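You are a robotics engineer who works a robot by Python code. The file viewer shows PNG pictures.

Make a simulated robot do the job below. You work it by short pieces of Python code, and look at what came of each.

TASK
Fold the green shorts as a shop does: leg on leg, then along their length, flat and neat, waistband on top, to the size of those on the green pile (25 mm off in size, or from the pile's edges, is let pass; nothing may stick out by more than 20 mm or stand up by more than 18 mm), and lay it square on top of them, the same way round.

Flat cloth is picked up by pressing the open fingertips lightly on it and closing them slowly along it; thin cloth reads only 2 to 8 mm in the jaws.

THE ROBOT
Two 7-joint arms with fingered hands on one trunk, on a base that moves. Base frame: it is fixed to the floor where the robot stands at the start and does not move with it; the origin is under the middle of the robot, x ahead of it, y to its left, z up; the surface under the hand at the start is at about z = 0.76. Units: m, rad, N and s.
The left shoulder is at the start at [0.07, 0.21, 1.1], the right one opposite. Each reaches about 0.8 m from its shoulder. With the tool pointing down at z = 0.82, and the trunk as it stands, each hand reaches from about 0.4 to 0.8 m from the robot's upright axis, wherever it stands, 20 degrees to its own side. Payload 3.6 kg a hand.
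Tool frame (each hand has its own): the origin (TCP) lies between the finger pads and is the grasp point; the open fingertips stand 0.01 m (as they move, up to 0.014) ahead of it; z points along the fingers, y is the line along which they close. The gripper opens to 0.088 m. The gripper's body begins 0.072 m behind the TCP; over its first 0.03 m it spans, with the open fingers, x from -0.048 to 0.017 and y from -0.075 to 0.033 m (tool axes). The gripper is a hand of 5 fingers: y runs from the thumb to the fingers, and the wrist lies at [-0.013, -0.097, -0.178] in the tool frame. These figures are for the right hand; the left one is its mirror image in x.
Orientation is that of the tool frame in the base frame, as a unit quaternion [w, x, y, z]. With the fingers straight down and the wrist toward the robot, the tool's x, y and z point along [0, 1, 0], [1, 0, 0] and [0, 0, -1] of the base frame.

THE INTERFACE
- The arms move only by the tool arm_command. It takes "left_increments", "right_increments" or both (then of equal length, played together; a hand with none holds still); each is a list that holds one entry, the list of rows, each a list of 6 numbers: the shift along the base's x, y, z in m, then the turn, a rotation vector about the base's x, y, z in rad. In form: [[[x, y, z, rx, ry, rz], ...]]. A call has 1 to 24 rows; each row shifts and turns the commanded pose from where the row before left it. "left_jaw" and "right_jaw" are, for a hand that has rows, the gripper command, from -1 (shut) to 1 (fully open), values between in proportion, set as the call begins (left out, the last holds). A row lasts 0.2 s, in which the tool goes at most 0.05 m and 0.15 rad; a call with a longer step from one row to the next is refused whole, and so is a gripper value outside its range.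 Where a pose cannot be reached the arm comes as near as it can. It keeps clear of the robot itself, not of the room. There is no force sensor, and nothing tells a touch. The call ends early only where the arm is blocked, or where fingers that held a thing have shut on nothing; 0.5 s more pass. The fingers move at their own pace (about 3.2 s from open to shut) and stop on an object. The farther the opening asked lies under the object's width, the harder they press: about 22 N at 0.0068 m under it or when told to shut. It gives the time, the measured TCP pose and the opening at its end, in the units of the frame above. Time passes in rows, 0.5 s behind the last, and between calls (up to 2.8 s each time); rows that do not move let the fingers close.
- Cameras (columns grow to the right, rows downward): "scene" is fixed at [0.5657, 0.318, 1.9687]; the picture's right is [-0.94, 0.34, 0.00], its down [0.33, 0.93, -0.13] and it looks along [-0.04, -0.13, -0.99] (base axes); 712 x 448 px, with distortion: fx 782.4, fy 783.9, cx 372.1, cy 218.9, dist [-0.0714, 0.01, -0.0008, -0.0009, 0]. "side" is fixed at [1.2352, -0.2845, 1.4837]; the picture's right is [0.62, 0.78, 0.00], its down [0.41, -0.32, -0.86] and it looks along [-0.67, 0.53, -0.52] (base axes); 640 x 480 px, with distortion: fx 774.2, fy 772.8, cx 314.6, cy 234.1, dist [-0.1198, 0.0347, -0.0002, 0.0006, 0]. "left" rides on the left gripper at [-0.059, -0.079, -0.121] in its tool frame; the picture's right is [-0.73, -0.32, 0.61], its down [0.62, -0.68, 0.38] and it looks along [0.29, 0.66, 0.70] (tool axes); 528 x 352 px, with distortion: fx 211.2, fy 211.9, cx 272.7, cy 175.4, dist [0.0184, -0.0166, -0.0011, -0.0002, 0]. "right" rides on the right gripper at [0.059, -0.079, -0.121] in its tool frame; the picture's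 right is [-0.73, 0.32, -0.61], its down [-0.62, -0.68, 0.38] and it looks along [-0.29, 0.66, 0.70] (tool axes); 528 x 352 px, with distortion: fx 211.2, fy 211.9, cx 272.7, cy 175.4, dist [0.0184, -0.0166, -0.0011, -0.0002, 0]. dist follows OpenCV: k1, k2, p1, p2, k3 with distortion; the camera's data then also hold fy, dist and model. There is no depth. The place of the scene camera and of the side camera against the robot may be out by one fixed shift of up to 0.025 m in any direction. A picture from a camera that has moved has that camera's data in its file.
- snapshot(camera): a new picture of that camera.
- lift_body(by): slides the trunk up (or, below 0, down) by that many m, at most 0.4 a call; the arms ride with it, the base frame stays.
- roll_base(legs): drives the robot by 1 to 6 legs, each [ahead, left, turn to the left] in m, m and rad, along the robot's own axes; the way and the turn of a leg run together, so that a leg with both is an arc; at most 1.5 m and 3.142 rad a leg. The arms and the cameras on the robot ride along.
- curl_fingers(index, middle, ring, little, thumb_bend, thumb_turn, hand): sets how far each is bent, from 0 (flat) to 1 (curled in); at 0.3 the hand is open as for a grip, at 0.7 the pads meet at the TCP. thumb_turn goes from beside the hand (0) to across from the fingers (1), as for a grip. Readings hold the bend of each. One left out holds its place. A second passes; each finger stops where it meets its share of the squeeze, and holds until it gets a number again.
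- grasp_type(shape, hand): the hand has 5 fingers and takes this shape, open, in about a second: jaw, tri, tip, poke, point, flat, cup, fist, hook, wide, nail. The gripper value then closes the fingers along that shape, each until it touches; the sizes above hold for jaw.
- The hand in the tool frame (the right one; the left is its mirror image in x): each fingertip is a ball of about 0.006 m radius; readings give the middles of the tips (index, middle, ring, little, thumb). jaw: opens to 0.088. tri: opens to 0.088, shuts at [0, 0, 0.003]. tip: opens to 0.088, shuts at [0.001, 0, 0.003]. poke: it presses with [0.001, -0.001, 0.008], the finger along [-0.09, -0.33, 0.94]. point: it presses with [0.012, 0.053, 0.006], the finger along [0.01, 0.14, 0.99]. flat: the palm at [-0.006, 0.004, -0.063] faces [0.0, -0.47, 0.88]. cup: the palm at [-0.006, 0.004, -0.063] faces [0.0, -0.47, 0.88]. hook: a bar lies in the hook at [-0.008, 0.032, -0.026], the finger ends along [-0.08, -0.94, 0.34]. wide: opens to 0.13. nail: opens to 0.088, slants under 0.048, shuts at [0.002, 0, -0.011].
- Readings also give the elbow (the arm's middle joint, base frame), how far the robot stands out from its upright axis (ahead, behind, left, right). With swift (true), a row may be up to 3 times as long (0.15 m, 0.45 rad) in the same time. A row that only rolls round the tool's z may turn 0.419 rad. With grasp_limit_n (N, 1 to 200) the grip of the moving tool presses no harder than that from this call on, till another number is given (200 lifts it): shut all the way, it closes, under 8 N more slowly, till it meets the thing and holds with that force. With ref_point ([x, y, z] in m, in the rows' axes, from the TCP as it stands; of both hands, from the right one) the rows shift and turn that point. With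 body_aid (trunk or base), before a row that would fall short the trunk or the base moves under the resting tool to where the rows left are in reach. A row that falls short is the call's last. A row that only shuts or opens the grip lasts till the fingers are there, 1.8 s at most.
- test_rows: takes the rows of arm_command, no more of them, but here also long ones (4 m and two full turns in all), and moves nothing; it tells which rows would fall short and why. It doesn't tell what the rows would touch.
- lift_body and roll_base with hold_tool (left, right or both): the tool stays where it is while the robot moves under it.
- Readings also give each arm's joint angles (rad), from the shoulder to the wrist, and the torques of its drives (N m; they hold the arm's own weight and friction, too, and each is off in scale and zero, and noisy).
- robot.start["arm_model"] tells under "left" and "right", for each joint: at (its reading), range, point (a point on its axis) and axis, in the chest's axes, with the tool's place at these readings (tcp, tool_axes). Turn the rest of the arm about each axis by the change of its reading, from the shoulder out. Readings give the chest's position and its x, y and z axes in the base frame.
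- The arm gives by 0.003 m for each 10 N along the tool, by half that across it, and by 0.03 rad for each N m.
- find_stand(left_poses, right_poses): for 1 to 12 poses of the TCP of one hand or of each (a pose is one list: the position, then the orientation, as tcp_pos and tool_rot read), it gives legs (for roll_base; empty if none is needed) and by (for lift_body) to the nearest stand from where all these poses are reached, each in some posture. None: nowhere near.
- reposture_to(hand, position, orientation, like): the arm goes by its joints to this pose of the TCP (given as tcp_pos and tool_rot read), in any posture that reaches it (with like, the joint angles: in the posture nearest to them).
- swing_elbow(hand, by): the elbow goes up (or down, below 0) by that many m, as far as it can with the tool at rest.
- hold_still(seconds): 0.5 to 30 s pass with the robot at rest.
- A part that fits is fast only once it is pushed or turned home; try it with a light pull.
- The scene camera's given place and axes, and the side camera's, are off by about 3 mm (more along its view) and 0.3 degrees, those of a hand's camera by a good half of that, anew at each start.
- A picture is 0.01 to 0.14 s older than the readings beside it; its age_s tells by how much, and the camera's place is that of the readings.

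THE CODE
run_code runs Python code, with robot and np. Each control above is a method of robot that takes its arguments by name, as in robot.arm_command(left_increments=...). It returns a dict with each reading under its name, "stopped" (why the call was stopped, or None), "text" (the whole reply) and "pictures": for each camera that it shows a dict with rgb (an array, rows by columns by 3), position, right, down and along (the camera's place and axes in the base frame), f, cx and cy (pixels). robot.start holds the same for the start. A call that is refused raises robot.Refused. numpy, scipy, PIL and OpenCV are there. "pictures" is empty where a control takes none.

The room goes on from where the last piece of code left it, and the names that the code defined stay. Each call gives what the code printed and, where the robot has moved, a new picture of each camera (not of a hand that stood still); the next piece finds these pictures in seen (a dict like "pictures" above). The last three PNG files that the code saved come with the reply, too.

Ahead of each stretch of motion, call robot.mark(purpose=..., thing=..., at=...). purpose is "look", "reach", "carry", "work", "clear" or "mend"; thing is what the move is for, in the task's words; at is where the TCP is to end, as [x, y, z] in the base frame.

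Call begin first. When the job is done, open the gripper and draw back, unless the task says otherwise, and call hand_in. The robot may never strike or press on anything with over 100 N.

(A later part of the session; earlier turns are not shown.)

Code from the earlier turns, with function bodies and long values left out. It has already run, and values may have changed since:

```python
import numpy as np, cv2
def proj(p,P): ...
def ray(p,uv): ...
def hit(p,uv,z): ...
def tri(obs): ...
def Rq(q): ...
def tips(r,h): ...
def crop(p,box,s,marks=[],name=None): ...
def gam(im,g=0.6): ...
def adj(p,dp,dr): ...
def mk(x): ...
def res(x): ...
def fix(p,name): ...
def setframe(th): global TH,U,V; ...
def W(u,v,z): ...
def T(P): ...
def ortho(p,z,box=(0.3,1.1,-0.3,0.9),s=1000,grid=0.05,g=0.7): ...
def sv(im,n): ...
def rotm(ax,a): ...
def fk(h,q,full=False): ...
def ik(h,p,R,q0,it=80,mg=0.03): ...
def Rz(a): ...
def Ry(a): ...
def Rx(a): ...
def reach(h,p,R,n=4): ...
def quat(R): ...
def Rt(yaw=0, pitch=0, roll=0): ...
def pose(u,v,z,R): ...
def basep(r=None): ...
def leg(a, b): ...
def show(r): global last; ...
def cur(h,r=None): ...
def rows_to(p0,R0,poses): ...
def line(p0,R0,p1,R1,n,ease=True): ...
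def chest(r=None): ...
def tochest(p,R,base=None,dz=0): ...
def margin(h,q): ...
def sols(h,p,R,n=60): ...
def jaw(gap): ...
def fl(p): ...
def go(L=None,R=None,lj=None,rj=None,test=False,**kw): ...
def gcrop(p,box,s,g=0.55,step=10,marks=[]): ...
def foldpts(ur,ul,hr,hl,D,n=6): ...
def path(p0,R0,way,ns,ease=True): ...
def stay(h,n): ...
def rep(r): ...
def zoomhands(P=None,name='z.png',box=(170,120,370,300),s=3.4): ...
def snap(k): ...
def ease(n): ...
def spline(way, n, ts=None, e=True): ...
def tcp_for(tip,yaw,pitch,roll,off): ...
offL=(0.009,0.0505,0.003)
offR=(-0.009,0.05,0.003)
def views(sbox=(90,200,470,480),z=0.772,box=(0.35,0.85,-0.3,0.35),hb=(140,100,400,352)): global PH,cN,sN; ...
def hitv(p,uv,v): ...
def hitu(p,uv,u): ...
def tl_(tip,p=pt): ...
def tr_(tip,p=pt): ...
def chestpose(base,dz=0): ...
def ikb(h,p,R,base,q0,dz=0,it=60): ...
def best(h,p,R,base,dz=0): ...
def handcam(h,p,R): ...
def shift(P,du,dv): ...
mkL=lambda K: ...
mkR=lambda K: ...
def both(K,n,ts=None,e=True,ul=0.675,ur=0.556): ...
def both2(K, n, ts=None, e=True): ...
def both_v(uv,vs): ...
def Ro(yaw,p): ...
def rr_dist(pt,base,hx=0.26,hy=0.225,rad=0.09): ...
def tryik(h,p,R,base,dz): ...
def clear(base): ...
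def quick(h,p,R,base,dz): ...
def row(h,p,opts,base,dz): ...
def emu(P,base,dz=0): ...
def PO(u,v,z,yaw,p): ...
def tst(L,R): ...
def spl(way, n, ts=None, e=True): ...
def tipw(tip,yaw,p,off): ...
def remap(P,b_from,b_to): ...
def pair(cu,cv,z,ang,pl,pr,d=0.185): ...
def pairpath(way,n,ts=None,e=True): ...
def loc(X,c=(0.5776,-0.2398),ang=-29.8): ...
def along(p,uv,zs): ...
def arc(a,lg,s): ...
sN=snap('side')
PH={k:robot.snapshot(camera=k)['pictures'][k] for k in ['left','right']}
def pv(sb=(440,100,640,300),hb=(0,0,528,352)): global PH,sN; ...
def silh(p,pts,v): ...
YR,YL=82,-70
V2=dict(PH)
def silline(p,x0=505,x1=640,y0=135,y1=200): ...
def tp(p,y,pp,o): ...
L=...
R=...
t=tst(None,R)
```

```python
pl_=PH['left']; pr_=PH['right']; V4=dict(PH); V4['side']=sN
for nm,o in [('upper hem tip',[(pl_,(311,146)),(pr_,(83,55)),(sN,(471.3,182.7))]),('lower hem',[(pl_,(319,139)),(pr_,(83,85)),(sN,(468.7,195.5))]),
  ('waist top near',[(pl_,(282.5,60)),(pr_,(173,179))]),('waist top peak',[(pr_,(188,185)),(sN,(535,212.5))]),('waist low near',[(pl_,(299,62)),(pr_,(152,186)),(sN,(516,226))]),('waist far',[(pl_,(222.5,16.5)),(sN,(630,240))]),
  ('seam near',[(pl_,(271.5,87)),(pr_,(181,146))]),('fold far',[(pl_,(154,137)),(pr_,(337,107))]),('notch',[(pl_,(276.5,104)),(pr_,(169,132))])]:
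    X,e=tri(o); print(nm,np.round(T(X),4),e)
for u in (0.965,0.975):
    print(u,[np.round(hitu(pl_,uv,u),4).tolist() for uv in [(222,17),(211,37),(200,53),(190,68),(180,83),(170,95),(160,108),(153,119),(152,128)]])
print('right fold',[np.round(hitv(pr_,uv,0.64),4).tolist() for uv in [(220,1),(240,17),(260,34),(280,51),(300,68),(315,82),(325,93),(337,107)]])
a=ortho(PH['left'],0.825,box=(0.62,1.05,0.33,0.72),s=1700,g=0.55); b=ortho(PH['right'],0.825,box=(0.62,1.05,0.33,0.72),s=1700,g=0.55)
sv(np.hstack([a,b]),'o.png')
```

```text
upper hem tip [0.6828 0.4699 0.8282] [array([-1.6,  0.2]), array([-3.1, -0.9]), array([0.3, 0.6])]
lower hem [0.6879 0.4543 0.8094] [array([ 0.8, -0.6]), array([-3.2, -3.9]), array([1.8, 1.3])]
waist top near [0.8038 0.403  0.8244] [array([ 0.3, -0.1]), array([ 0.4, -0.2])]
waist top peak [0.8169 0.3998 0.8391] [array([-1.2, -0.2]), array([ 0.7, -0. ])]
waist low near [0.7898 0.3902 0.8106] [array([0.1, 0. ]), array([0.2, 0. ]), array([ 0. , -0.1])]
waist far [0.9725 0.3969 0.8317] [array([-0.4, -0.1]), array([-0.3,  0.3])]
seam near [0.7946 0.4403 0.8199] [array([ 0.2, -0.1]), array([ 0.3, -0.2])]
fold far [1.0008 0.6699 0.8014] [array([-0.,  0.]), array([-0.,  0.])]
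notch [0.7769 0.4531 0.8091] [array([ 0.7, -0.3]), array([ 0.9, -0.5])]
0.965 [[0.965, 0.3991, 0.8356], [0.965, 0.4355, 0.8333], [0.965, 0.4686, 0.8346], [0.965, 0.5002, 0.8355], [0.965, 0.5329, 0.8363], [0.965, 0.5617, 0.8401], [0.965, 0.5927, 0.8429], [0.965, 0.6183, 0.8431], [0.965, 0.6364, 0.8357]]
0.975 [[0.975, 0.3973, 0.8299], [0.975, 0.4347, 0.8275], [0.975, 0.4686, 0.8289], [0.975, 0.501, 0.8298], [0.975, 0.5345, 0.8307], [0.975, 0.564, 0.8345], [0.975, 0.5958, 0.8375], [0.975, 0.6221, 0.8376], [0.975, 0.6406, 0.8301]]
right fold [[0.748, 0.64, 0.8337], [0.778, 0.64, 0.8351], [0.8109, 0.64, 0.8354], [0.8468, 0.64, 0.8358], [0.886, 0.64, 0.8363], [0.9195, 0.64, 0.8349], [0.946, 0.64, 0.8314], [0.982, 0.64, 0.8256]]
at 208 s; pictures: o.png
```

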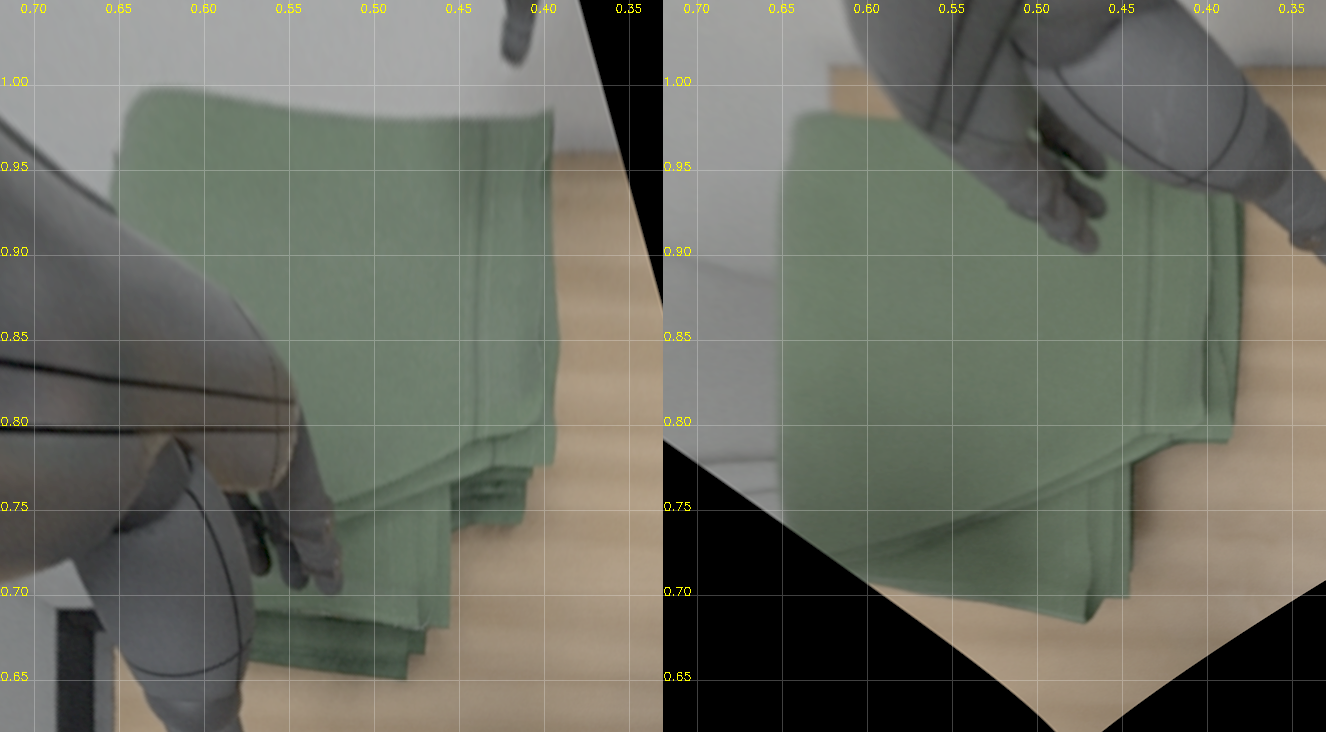

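```python
for v in (0.40,0.405,0.41,0.415): print(v,np.round(hitv(sN,(535,212.5),v),4),np.round(hitv(sN,(527,214),v),4),np.round(hitv(sN,(560,224),v),4),np.round(hitv(sN,(590,234),v),4))
print(proj(sN,W(0.8038,0.403,0.8244)))
# candidate 3D curves of the top layer's waist edge drawn into the hand pictures
edge=[(527,214),(531,212.7),(535,212.5),(542,215),(550,219.5),(560,224.5),(575,230.5),(590,234),(605,235),(620,237.5)]
ims=[]
for p,box in [(pl_,(210,5,310,95)),(pr_,(150,150,290,250))]:
    s=700/(box[2]-box[0]); im=np.ascontiguousarray(gam(crop(p,box,s),0.45))
    im=np.clip((im.astype(float)-np.percentile(im,3))*255/(np.percentile(im,97)-np.percentile(im,3)),0,255).astype(np.uint8)
    for v,c in [(0.40,(255,0,0)),(0.41,(255,255,0)),(0.42,(0,0,255))]:
        for uv in edge:
            q=proj(p,W(*hitv(sN,uv,v))); cv2.circle(im,(int((q[0]-box[0]+0.5)*s),int((q[1]-box[1]+0.5)*s)),2,c,-1)
    ims.append(np.pad(im,((0,640-im.shape[0]),(0,0),(0,0))))
sv(np.hstack(ims),'z.png')
sv(gam(gcrop(sN,(505,190,640,270),9,step=10),0.6),'a.png')
```

```text
0.4 [0.8157 0.4    0.8387] [0.803  0.4    0.8324] [0.8593 0.4    0.8287] [0.9097 0.4    0.8238]
0.405 [0.8148 0.405  0.836 ] [0.802  0.405  0.8296] [0.8586 0.405  0.8259] [0.9092 0.405  0.821 ]
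0.41 [0.8139 0.41   0.8332] [0.8011 0.41   0.8268] [0.8579 0.41   0.8231] [0.9087 0.41   0.8182]
0.415 [0.813  0.415  0.8305] [0.8001 0.415  0.8241] [0.8572 0.415  0.8203] [0.9082 0.415  0.8154]
[527.29037802 217.42993281]
at 208 s; pictures: z.png, a.png
```

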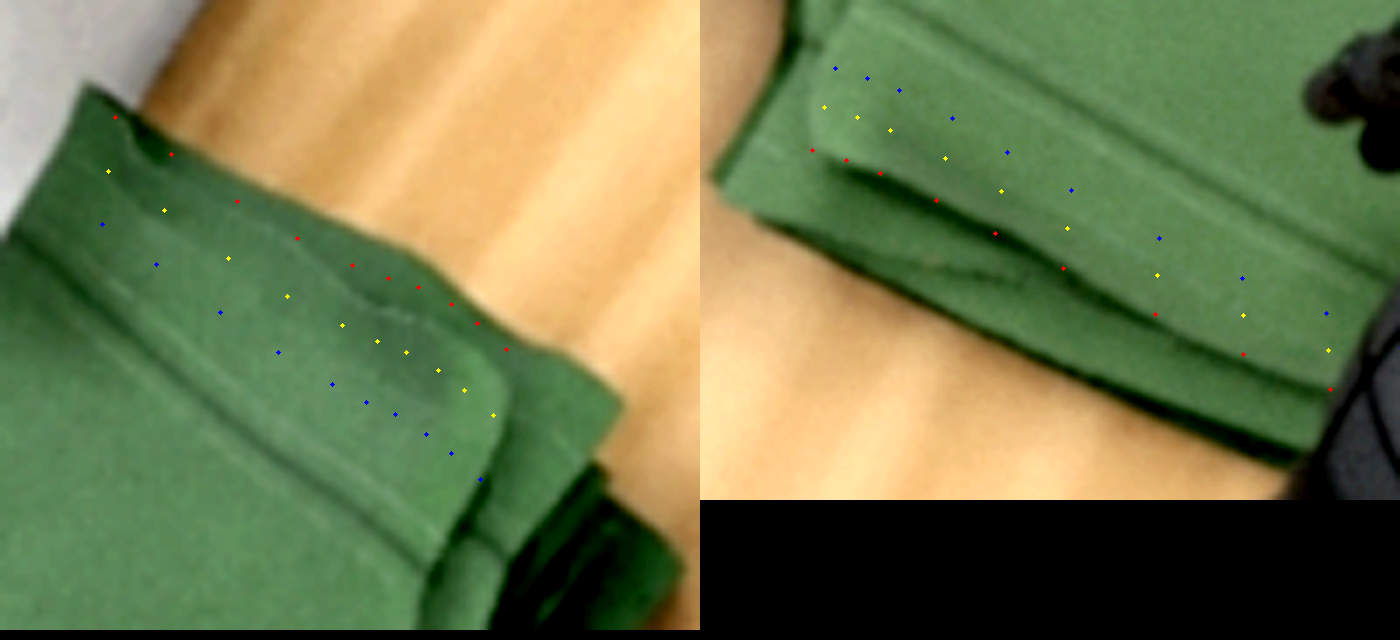

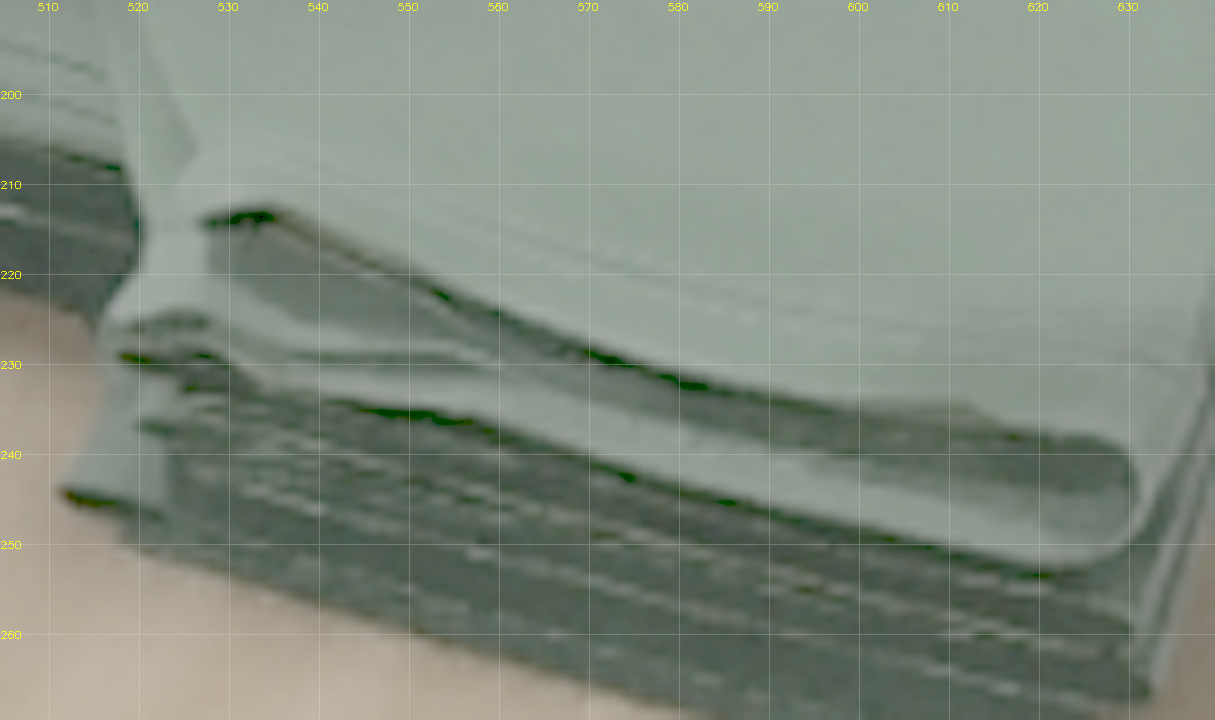

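```python
R=spl([tp((0.89,0.43,0.905),78,-0.25,offR),tp((0.935,0.53,0.892),78,-0.25,offR),tp((0.961,0.596,0.862),78,-0.25,offR),tp((0.963,0.599,0.817),78,-0.26,offR)],15,[0,0.35,0.68,1]); R+=[R[-1]]*3
t=tst(None,R); print(t)
if t.startswith('every'):
    robot.mark(purpose='work',thing='green shorts (press the far edge flat)',at=[float(x) for x in R[-1][0]])
    r=go(None,R); rep(r)
    R=spl([tp(p,78,-0.26,offR) for p in [(0.963,0.599,0.817),(0.963,0.594,0.853),(0.963,0.51,0.868),(0.962,0.422,0.85),(0.963,0.417,0.8135)]],18,[0,0.2,0.5,0.8,1]); R+=[R[-1]]*3
    t=tst(None,R); print(t)
    if t.startswith('every') and r['stopped'] is None:
        robot.mark(purpose='work',thing='green shorts (press the far edge flat)',at=[float(x) for x in R[-1][0]])
        r=go(None,R); rep(r)
    pv()
    sv(gam(gcrop(PH['left'],(120,0,350,240),4.6,step=20),0.55),'z.png')
```

```text
every row is in reach
stopped None clock 213.9 base [0.3028 0.3506 0.7881] chest z 1.096
left [0.6191 0.5204 0.9224] z-axis [-0.29  0.05 -0.96] y-axis [ 0.94 -0.17 -0.29] gap 0.0865 q [2.023, 0.093, -1.868, 1.981, 1.606, -0.955, 0.932] elb [0.4  0.75 1.22]
right [0.9431 0.5552 0.8371] z-axis [-0.05 -0.24 -0.97] y-axis [ 0.2   0.95 -0.25] gap 0.0815 q [1.637, 0.881, -1.885, 1.304, 1.758, -0.937, -0.204] elb [0.81 0.25 1.1 ]
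left [11.0, 2.34, 5.82, -2.01, -0.2, 0.16, -0.01] [[0.6634, 0.5068, 0.9056], [0.6669, 0.5208, 0.9049], [0.6699, 0.5351, 0.9077], [0.6756, 0.5468, 0.9234], [0.5717, 0.5285, 0.9367]] [0.3, 0.3, 0.3, 0.3, 0.3, 0.97]
right [14.67, -0.03, 3.44, 1.44, -0.11, -0.34, -0.06] [[0.9478, 0.6021, 0.8233], [0.9614, 0.6003, 0.8217], [0.9755, 0.598, 0.8242], [0.9881, 0.5975, 0.8409], [0.9327, 0.5073, 0.8487]] [0.3, 0.3, 0.29, 0.31, 0.36, 0.97]
every row is in reach
stopped None clock 219.0 base [0.3028 0.3506 0.7881] chest z 1.0956
left [0.6189 0.5206 0.9224] z-axis [-0.29  0.05 -0.96] y-axis [ 0.94 -0.17 -0.29] gap 0.0865 q [2.023, 0.094, -1.868, 1.979, 1.607, -0.955, 0.929] elb [0.4  0.75 1.22]
right [0.9425 0.3725 0.8342] z-axis [-0.05 -0.24 -0.97] y-axis [ 0.2   0.95 -0.25] gap 0.0802 q [1.681, 1.415, -1.897, 1.644, 1.724, -0.977, -0.408] elb [0.77 0.09 1.1 ]
left [11.18, 2.68, 5.88, -2.07, -0.2, 0.14, 0.03] [[0.6633, 0.507, 0.9056], [0.6667, 0.521, 0.9049], [0.6698, 0.5353, 0.9077], [0.6754, 0.547, 0.9234], [0.5716, 0.5286, 0.9367]] [0.3, 0.3, 0.3, 0.3, 0.3, 0.97]
right [6.14, 0.0, 2.84, 0.96, -0.47, -0.46, -0.08] [[0.948, 0.4201, 0.8197], [0.9608, 0.4177, 0.8189], [0.9747, 0.4154, 0.822], [0.9875, 0.4149, 0.8381], [0.9321, 0.3247, 0.8457]] [0.3, 0.3, 0.3, 0.31, 0.36, 0.97]
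at 220 s; pictures: scene, right, side, a.png, z.png
```

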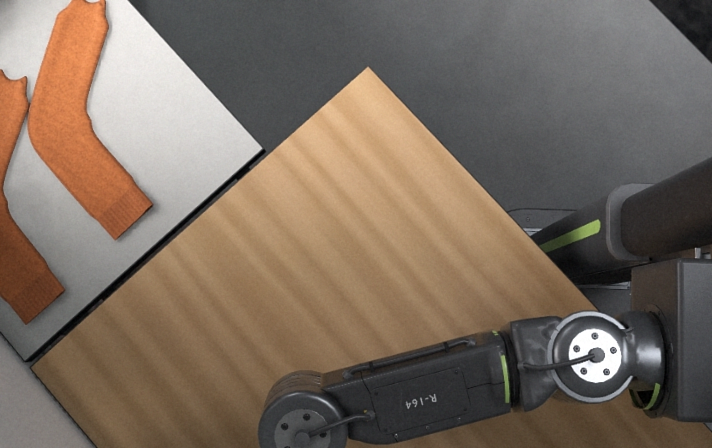

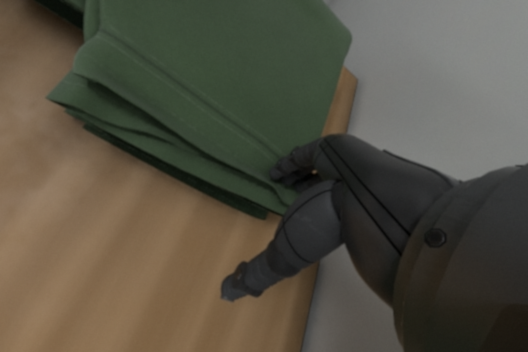

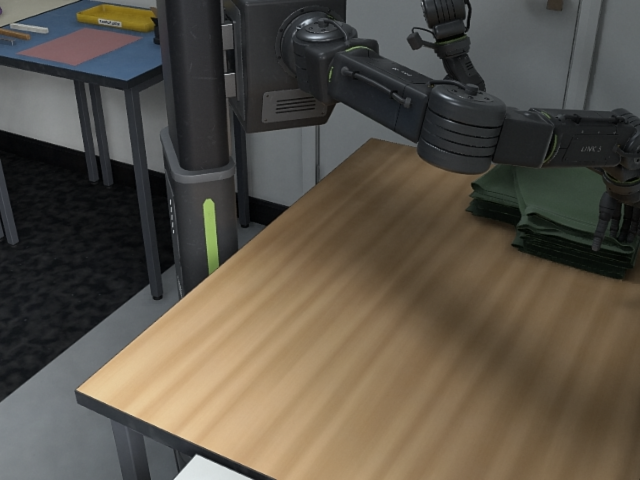

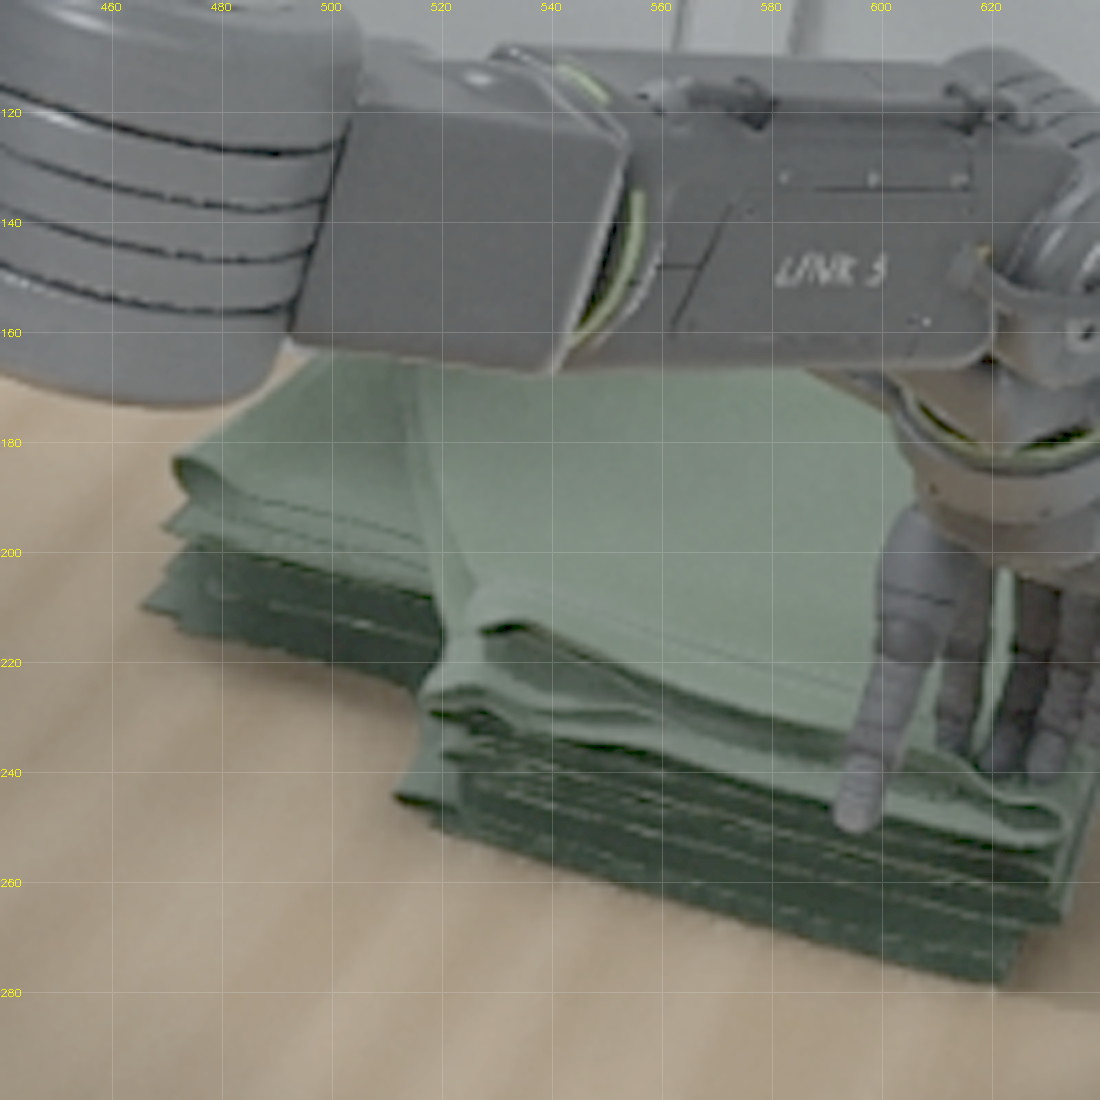

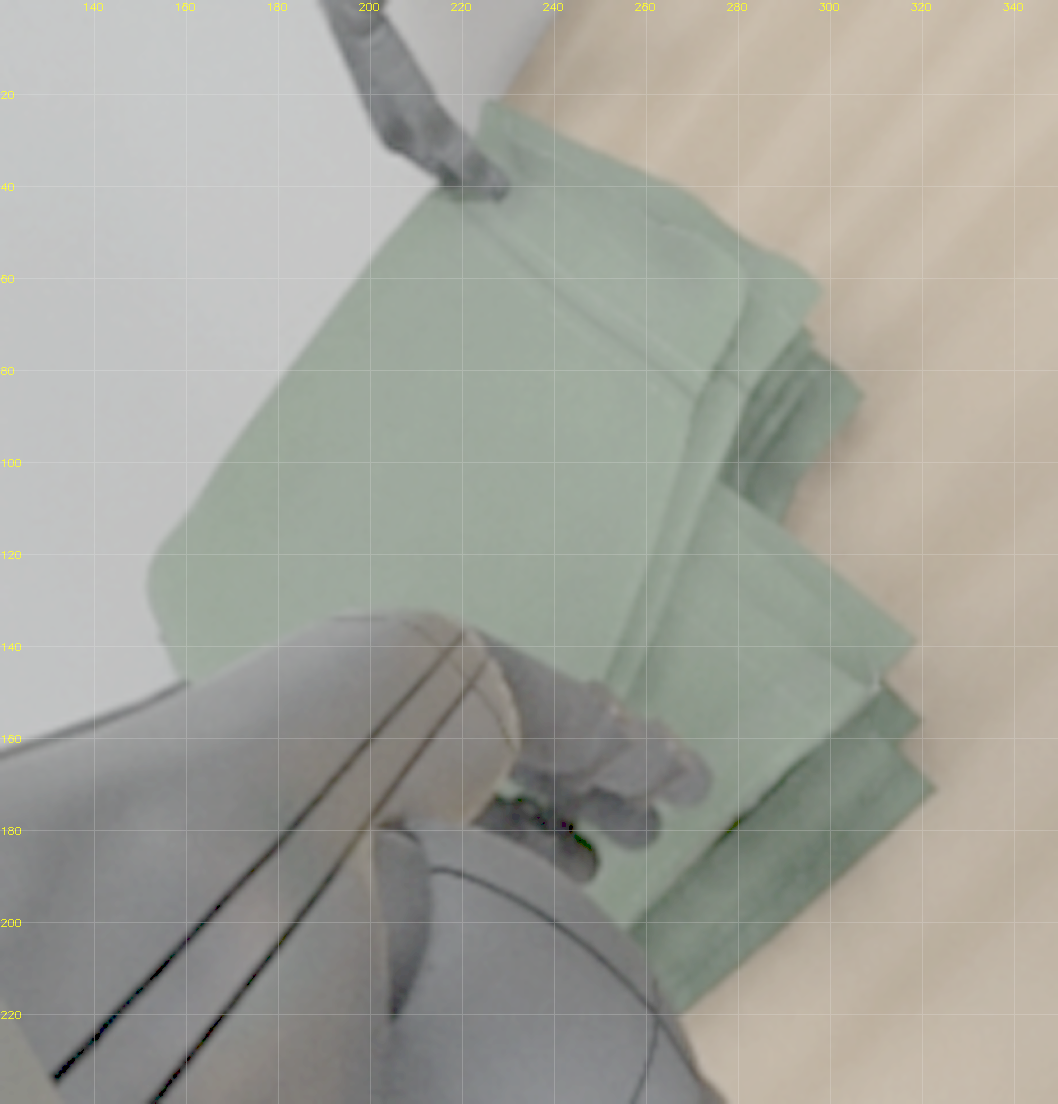

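```python
pl_=PH['left']; pr_=PH['right']; V5=dict(PH); V5['side']=sN
sv(np.hstack([gam(gcrop(pr_,(280,0,380,140),6,step=10),0.5),gam(gcrop(pl_,(130,20,230,160),6,step=10),0.5)]),'z.png')
def greenmask(p):
    im=p['rgb'].astype(float); g=(im[...,1]-(im[...,0]+im[...,2])/2)/(im.mean(2)+10); return cv2.GaussianBlur(g,(3,3),0)
def rayinfo(p,uvs):
    for uv in uvs: print(uv,[np.round(hitu(p,uv,u),3).tolist()[1:] for u in (0.965,0.975,0.985)])
rayinfo(pl_,[(152,127),(153,120),(160,111),(170,97),(180,83),(200,56)])
rayinfo(pr_,[(340,23),(348,31),(351,38),(349,47),(344,60),(338,80),(330,105)])
```

```text
(152, 127) [[0.635, 0.837], [0.639, 0.831], [0.643, 0.825]]
(153, 120) [[0.62, 0.842], [0.624, 0.836], [0.628, 0.831]]
(160, 111) [[0.598, 0.84], [0.602, 0.834], [0.605, 0.829]]
(170, 97) [[0.565, 0.838], [0.568, 0.832], [0.57, 0.827]]
(180, 83) [[0.533, 0.836], [0.535, 0.83], [0.536, 0.825]]
(200, 56) [[0.473, 0.832], [0.473, 0.826], [0.473, 0.82]]
(340, 23) [[0.661, 0.818], [0.696, 0.801], [0.731, 0.785]]
(348, 31) [[0.613, 0.841], [0.643, 0.827], [0.673, 0.813]]
(351, 38) [[0.589, 0.85], [0.616, 0.837], [0.644, 0.823]]
(349, 47) [[0.573, 0.85], [0.598, 0.837], [0.624, 0.824]]
(344, 60) [[0.554, 0.848], [0.578, 0.834], [0.602, 0.821]]
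(338, 80) [[0.525, 0.846], [0.546, 0.833], [0.566, 0.819]]
(330, 105) [[0.493, 0.844], [0.51, 0.83], [0.527, 0.816]]
at 220 s; pictures: z.png
```

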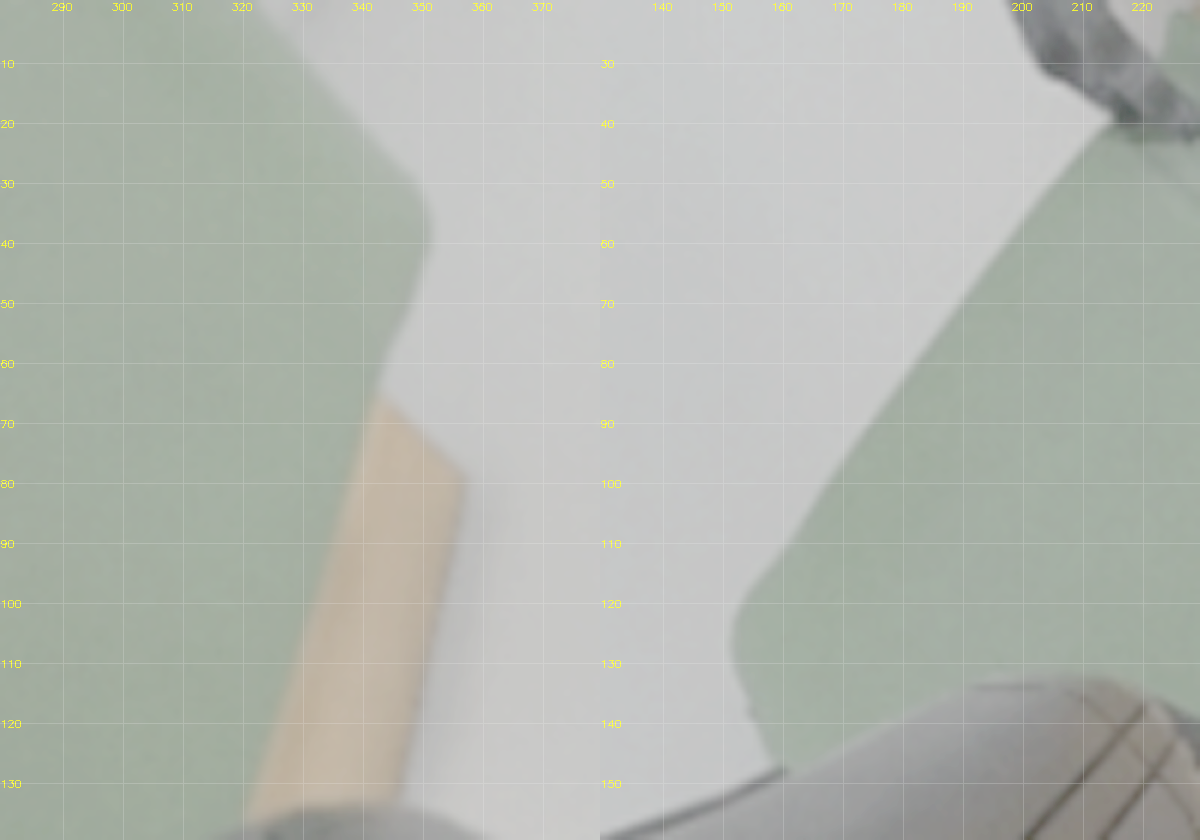

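```python
R=spl([tp(p,y,-0.26,offR) for p,y in [((0.963,0.417,0.8135),78),((0.959,0.417,0.85),78),((0.89,0.416,0.866),81),((0.822,0.414,0.85),84),((0.819,0.408,0.826),84),((0.819,0.4055,0.812),84)]],19,[0,0.18,0.42,0.66,0.83,1]); R+=[R[-1]]*4
t=tst(None,R); print(t)
if t.startswith('every'):
    robot.mark(purpose='work',thing='green shorts (press the waistband corner flat)',at=[float(x) for x in R[-1][0]])
    r=go(None,R); rep(r); pv()
    sv(gam(gcrop(PH['left'],(120,0,350,240),4.6,step=20),0.55),'z.png')
```

```text
every row is in reach
stopped None clock 227.2 base [0.3028 0.3506 0.7881] chest z 1.0956
left [0.6189 0.5206 0.9224] z-axis [-0.29  0.05 -0.96] y-axis [ 0.94 -0.17 -0.29] gap 0.0865 q [2.021, 0.094, -1.868, 1.977, 1.607, -0.955, 0.927] elb [0.4  0.75 1.22]
right [0.8028 0.3599 0.8335] z-axis [-0.02 -0.24 -0.97] y-axis [ 0.11  0.96 -0.24] gap 0.0808 q [1.627, 1.663, -1.861, 2.222, 1.463, -0.986, -0.113] elb [0.72 0.03 1.09]
left [11.2, 2.47, 5.88, -1.91, -0.18, 0.13, 0.01] [[0.6633, 0.507, 0.9056], [0.6667, 0.521, 0.9049], [0.6698, 0.5353, 0.9077], [0.6754, 0.547, 0.9234], [0.5716, 0.5286, 0.9367]] [0.3, 0.3, 0.3, 0.3, 0.3, 0.97]
right [1.09, 0.67, 0.82, 1.41, -0.19, -0.91, -0.14] [[0.8032, 0.4071, 0.8203], [0.8166, 0.4068, 0.8185], [0.8306, 0.4059, 0.8216], [0.8434, 0.4065, 0.8377], [0.7972, 0.3112, 0.8447]] [0.3, 0.3, 0.3, 0.31, 0.36, 0.97]
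at 228 s; pictures: scene, right, side, a.png, z.png
```

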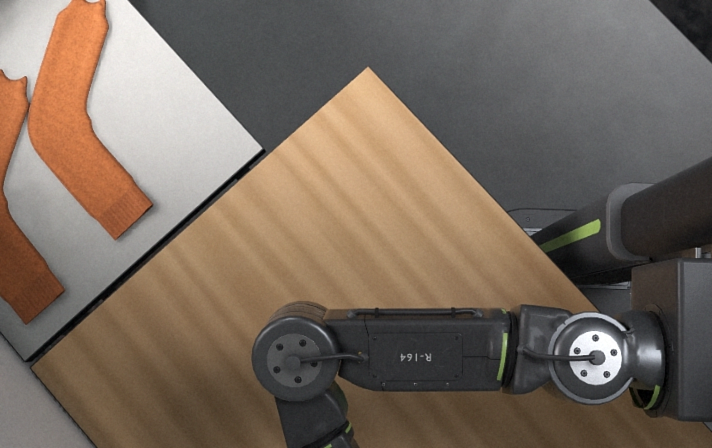

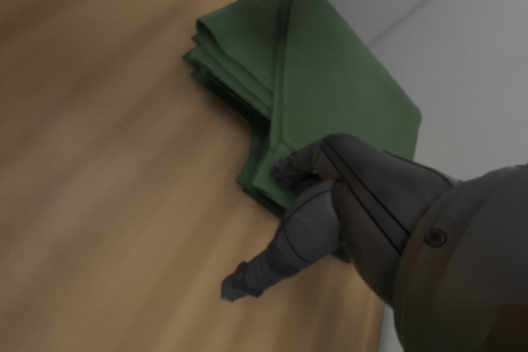

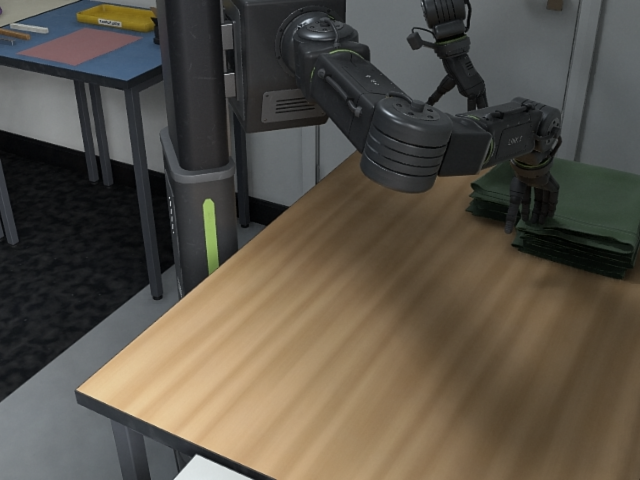

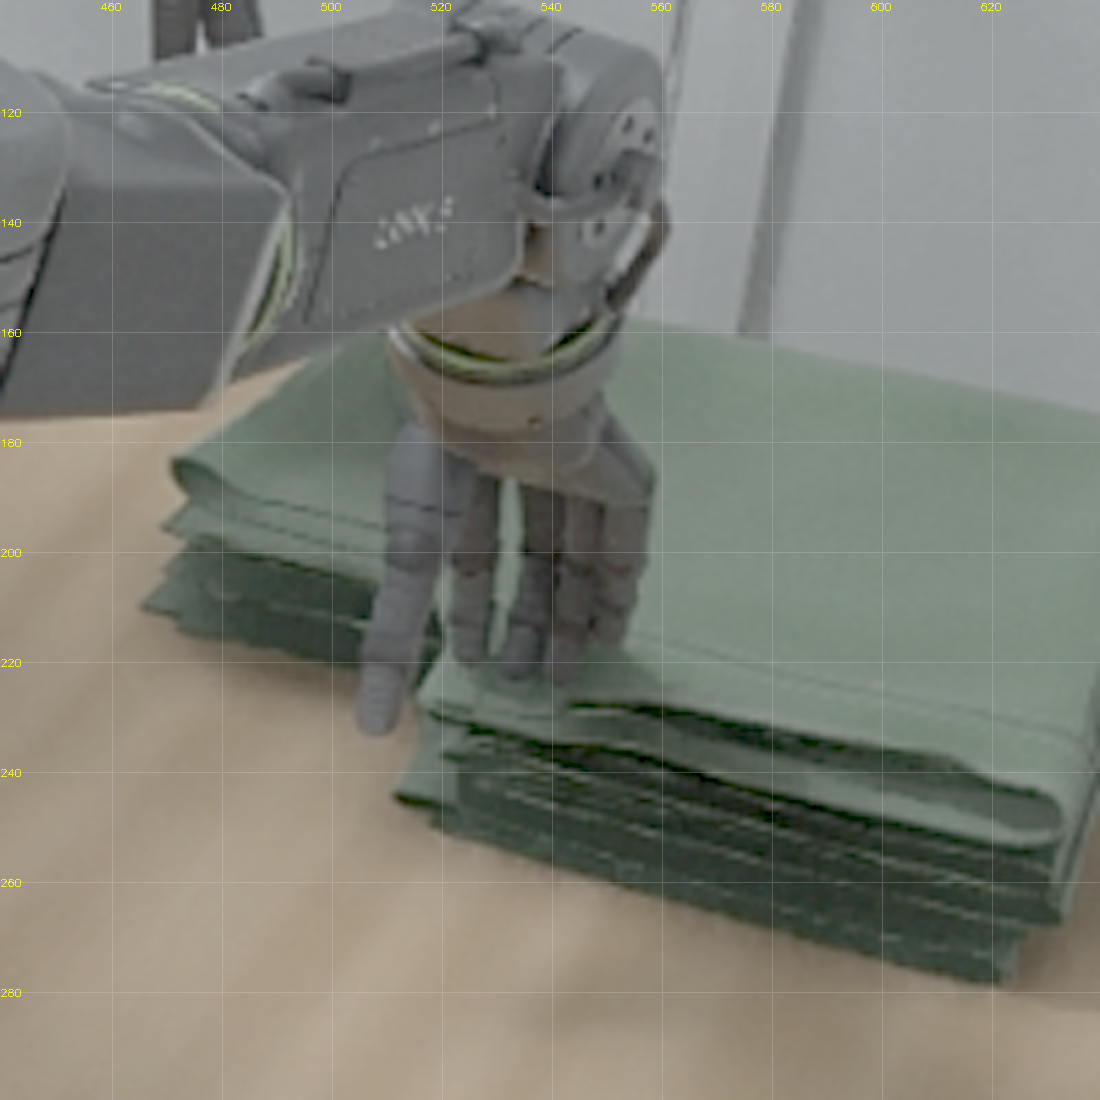

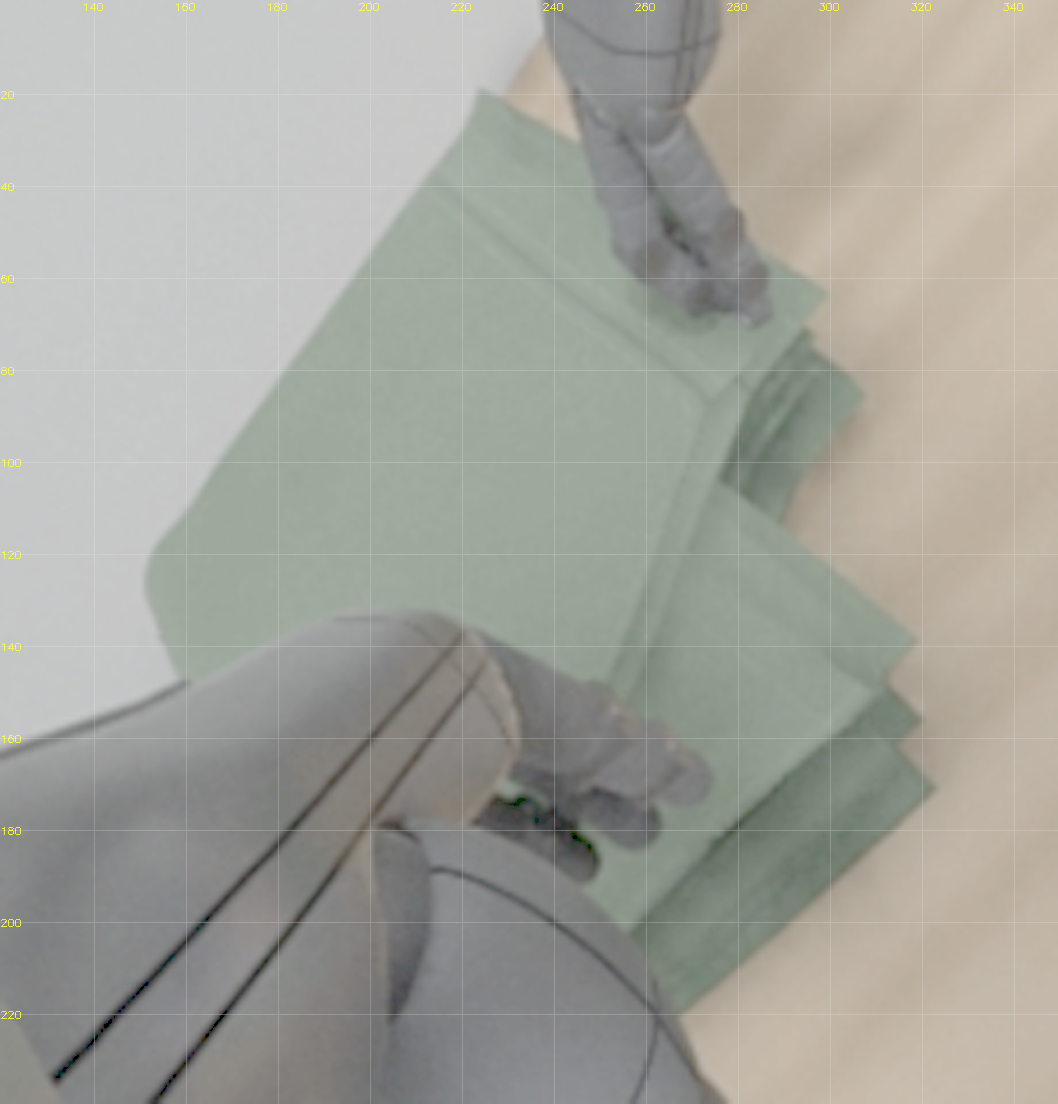

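```python
R=spl([tp(p,y,pp,offR) for p,y,pp in [((0.819,0.4055,0.812),84,-0.26),((0.819,0.404,0.855),84,-0.26),((0.822,0.37,0.925),80,-0.24),((0.825,0.33,0.975),74,-0.2)]],11,[0,0.3,0.65,1])
t=tst(None,R); print(t)
if t.startswith('every'):
    robot.mark(purpose='clear',thing='green shorts on the pile',at=[float(x) for x in R[-1][0]])
    r=go(None,R); rep(r); pv()
    print(np.array(silline(sN)).T.tolist())
    sv(gam(gcrop(PH['left'],(120,0,350,240),4.6,step=20),0.55),'z.png')
    sv(gam(gcrop(PH['right'],(120,0,380,240),4.6,step=20),0.55),'z2.png')
```

```text
every row is in reach
stopped None clock 233.2 base [0.3028 0.3506 0.7881] chest z 1.0954
left [0.6194 0.5206 0.9223] z-axis [-0.29  0.05 -0.96] y-axis [ 0.94 -0.17 -0.29] gap 0.0865 q [2.023, 0.096, -1.868, 1.979, 1.609, -0.953, 0.927] elb [0.4  0.75 1.22]
right [0.8008 0.2854 0.9898] z-axis [-0.05 -0.2  -0.98] y-axis [ 0.27  0.94 -0.2 ] gap 0.0816 q [1.55, 1.943, -1.22, 2.265, 1.855, -1.381, -0.15] elb [ 0.65 -0.02  1.11]
left [11.33, 2.88, 5.98, -2.12, -0.18, 0.15, 0.0] [[0.6637, 0.507, 0.9055], [0.6672, 0.521, 0.9048], [0.6702, 0.5353, 0.9076], [0.6759, 0.547, 0.9233], [0.572, 0.5287, 0.9366]] [0.3, 0.3, 0.3, 0.3, 0.3, 0.97]
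right [1.69, 0.66, 6.46, -0.68, 0.01, 0.19, -0.1] [[0.8091, 0.3323, 0.9783], [0.822, 0.3298, 0.9755], [0.8359, 0.3265, 0.9796], [0.8485, 0.3244, 0.9958], [0.7871, 0.2379, 0.9991]] [0.3, 0.3, 0.3, 0.31, 0.36, 0.97]
[[0.698, 0.712, 0.727, 0.743, 0.759, 0.775, 0.789, 0.805, 0.82, 0.835, 0.851, 0.866, 0.881, 0.896, 0.911, 0.925, 0.94], [0.8045, 0.8189, 0.8281, 0.8287, 0.8262, 0.8294, 0.8341, 0.8346, 0.8353, 0.836, 0.8358, 0.8356, 0.8359, 0.8359, 0.8354, 0.8354, 0.8356]]
at 234 s; pictures: scene, right, side, a.png, z.png, z2.png
```

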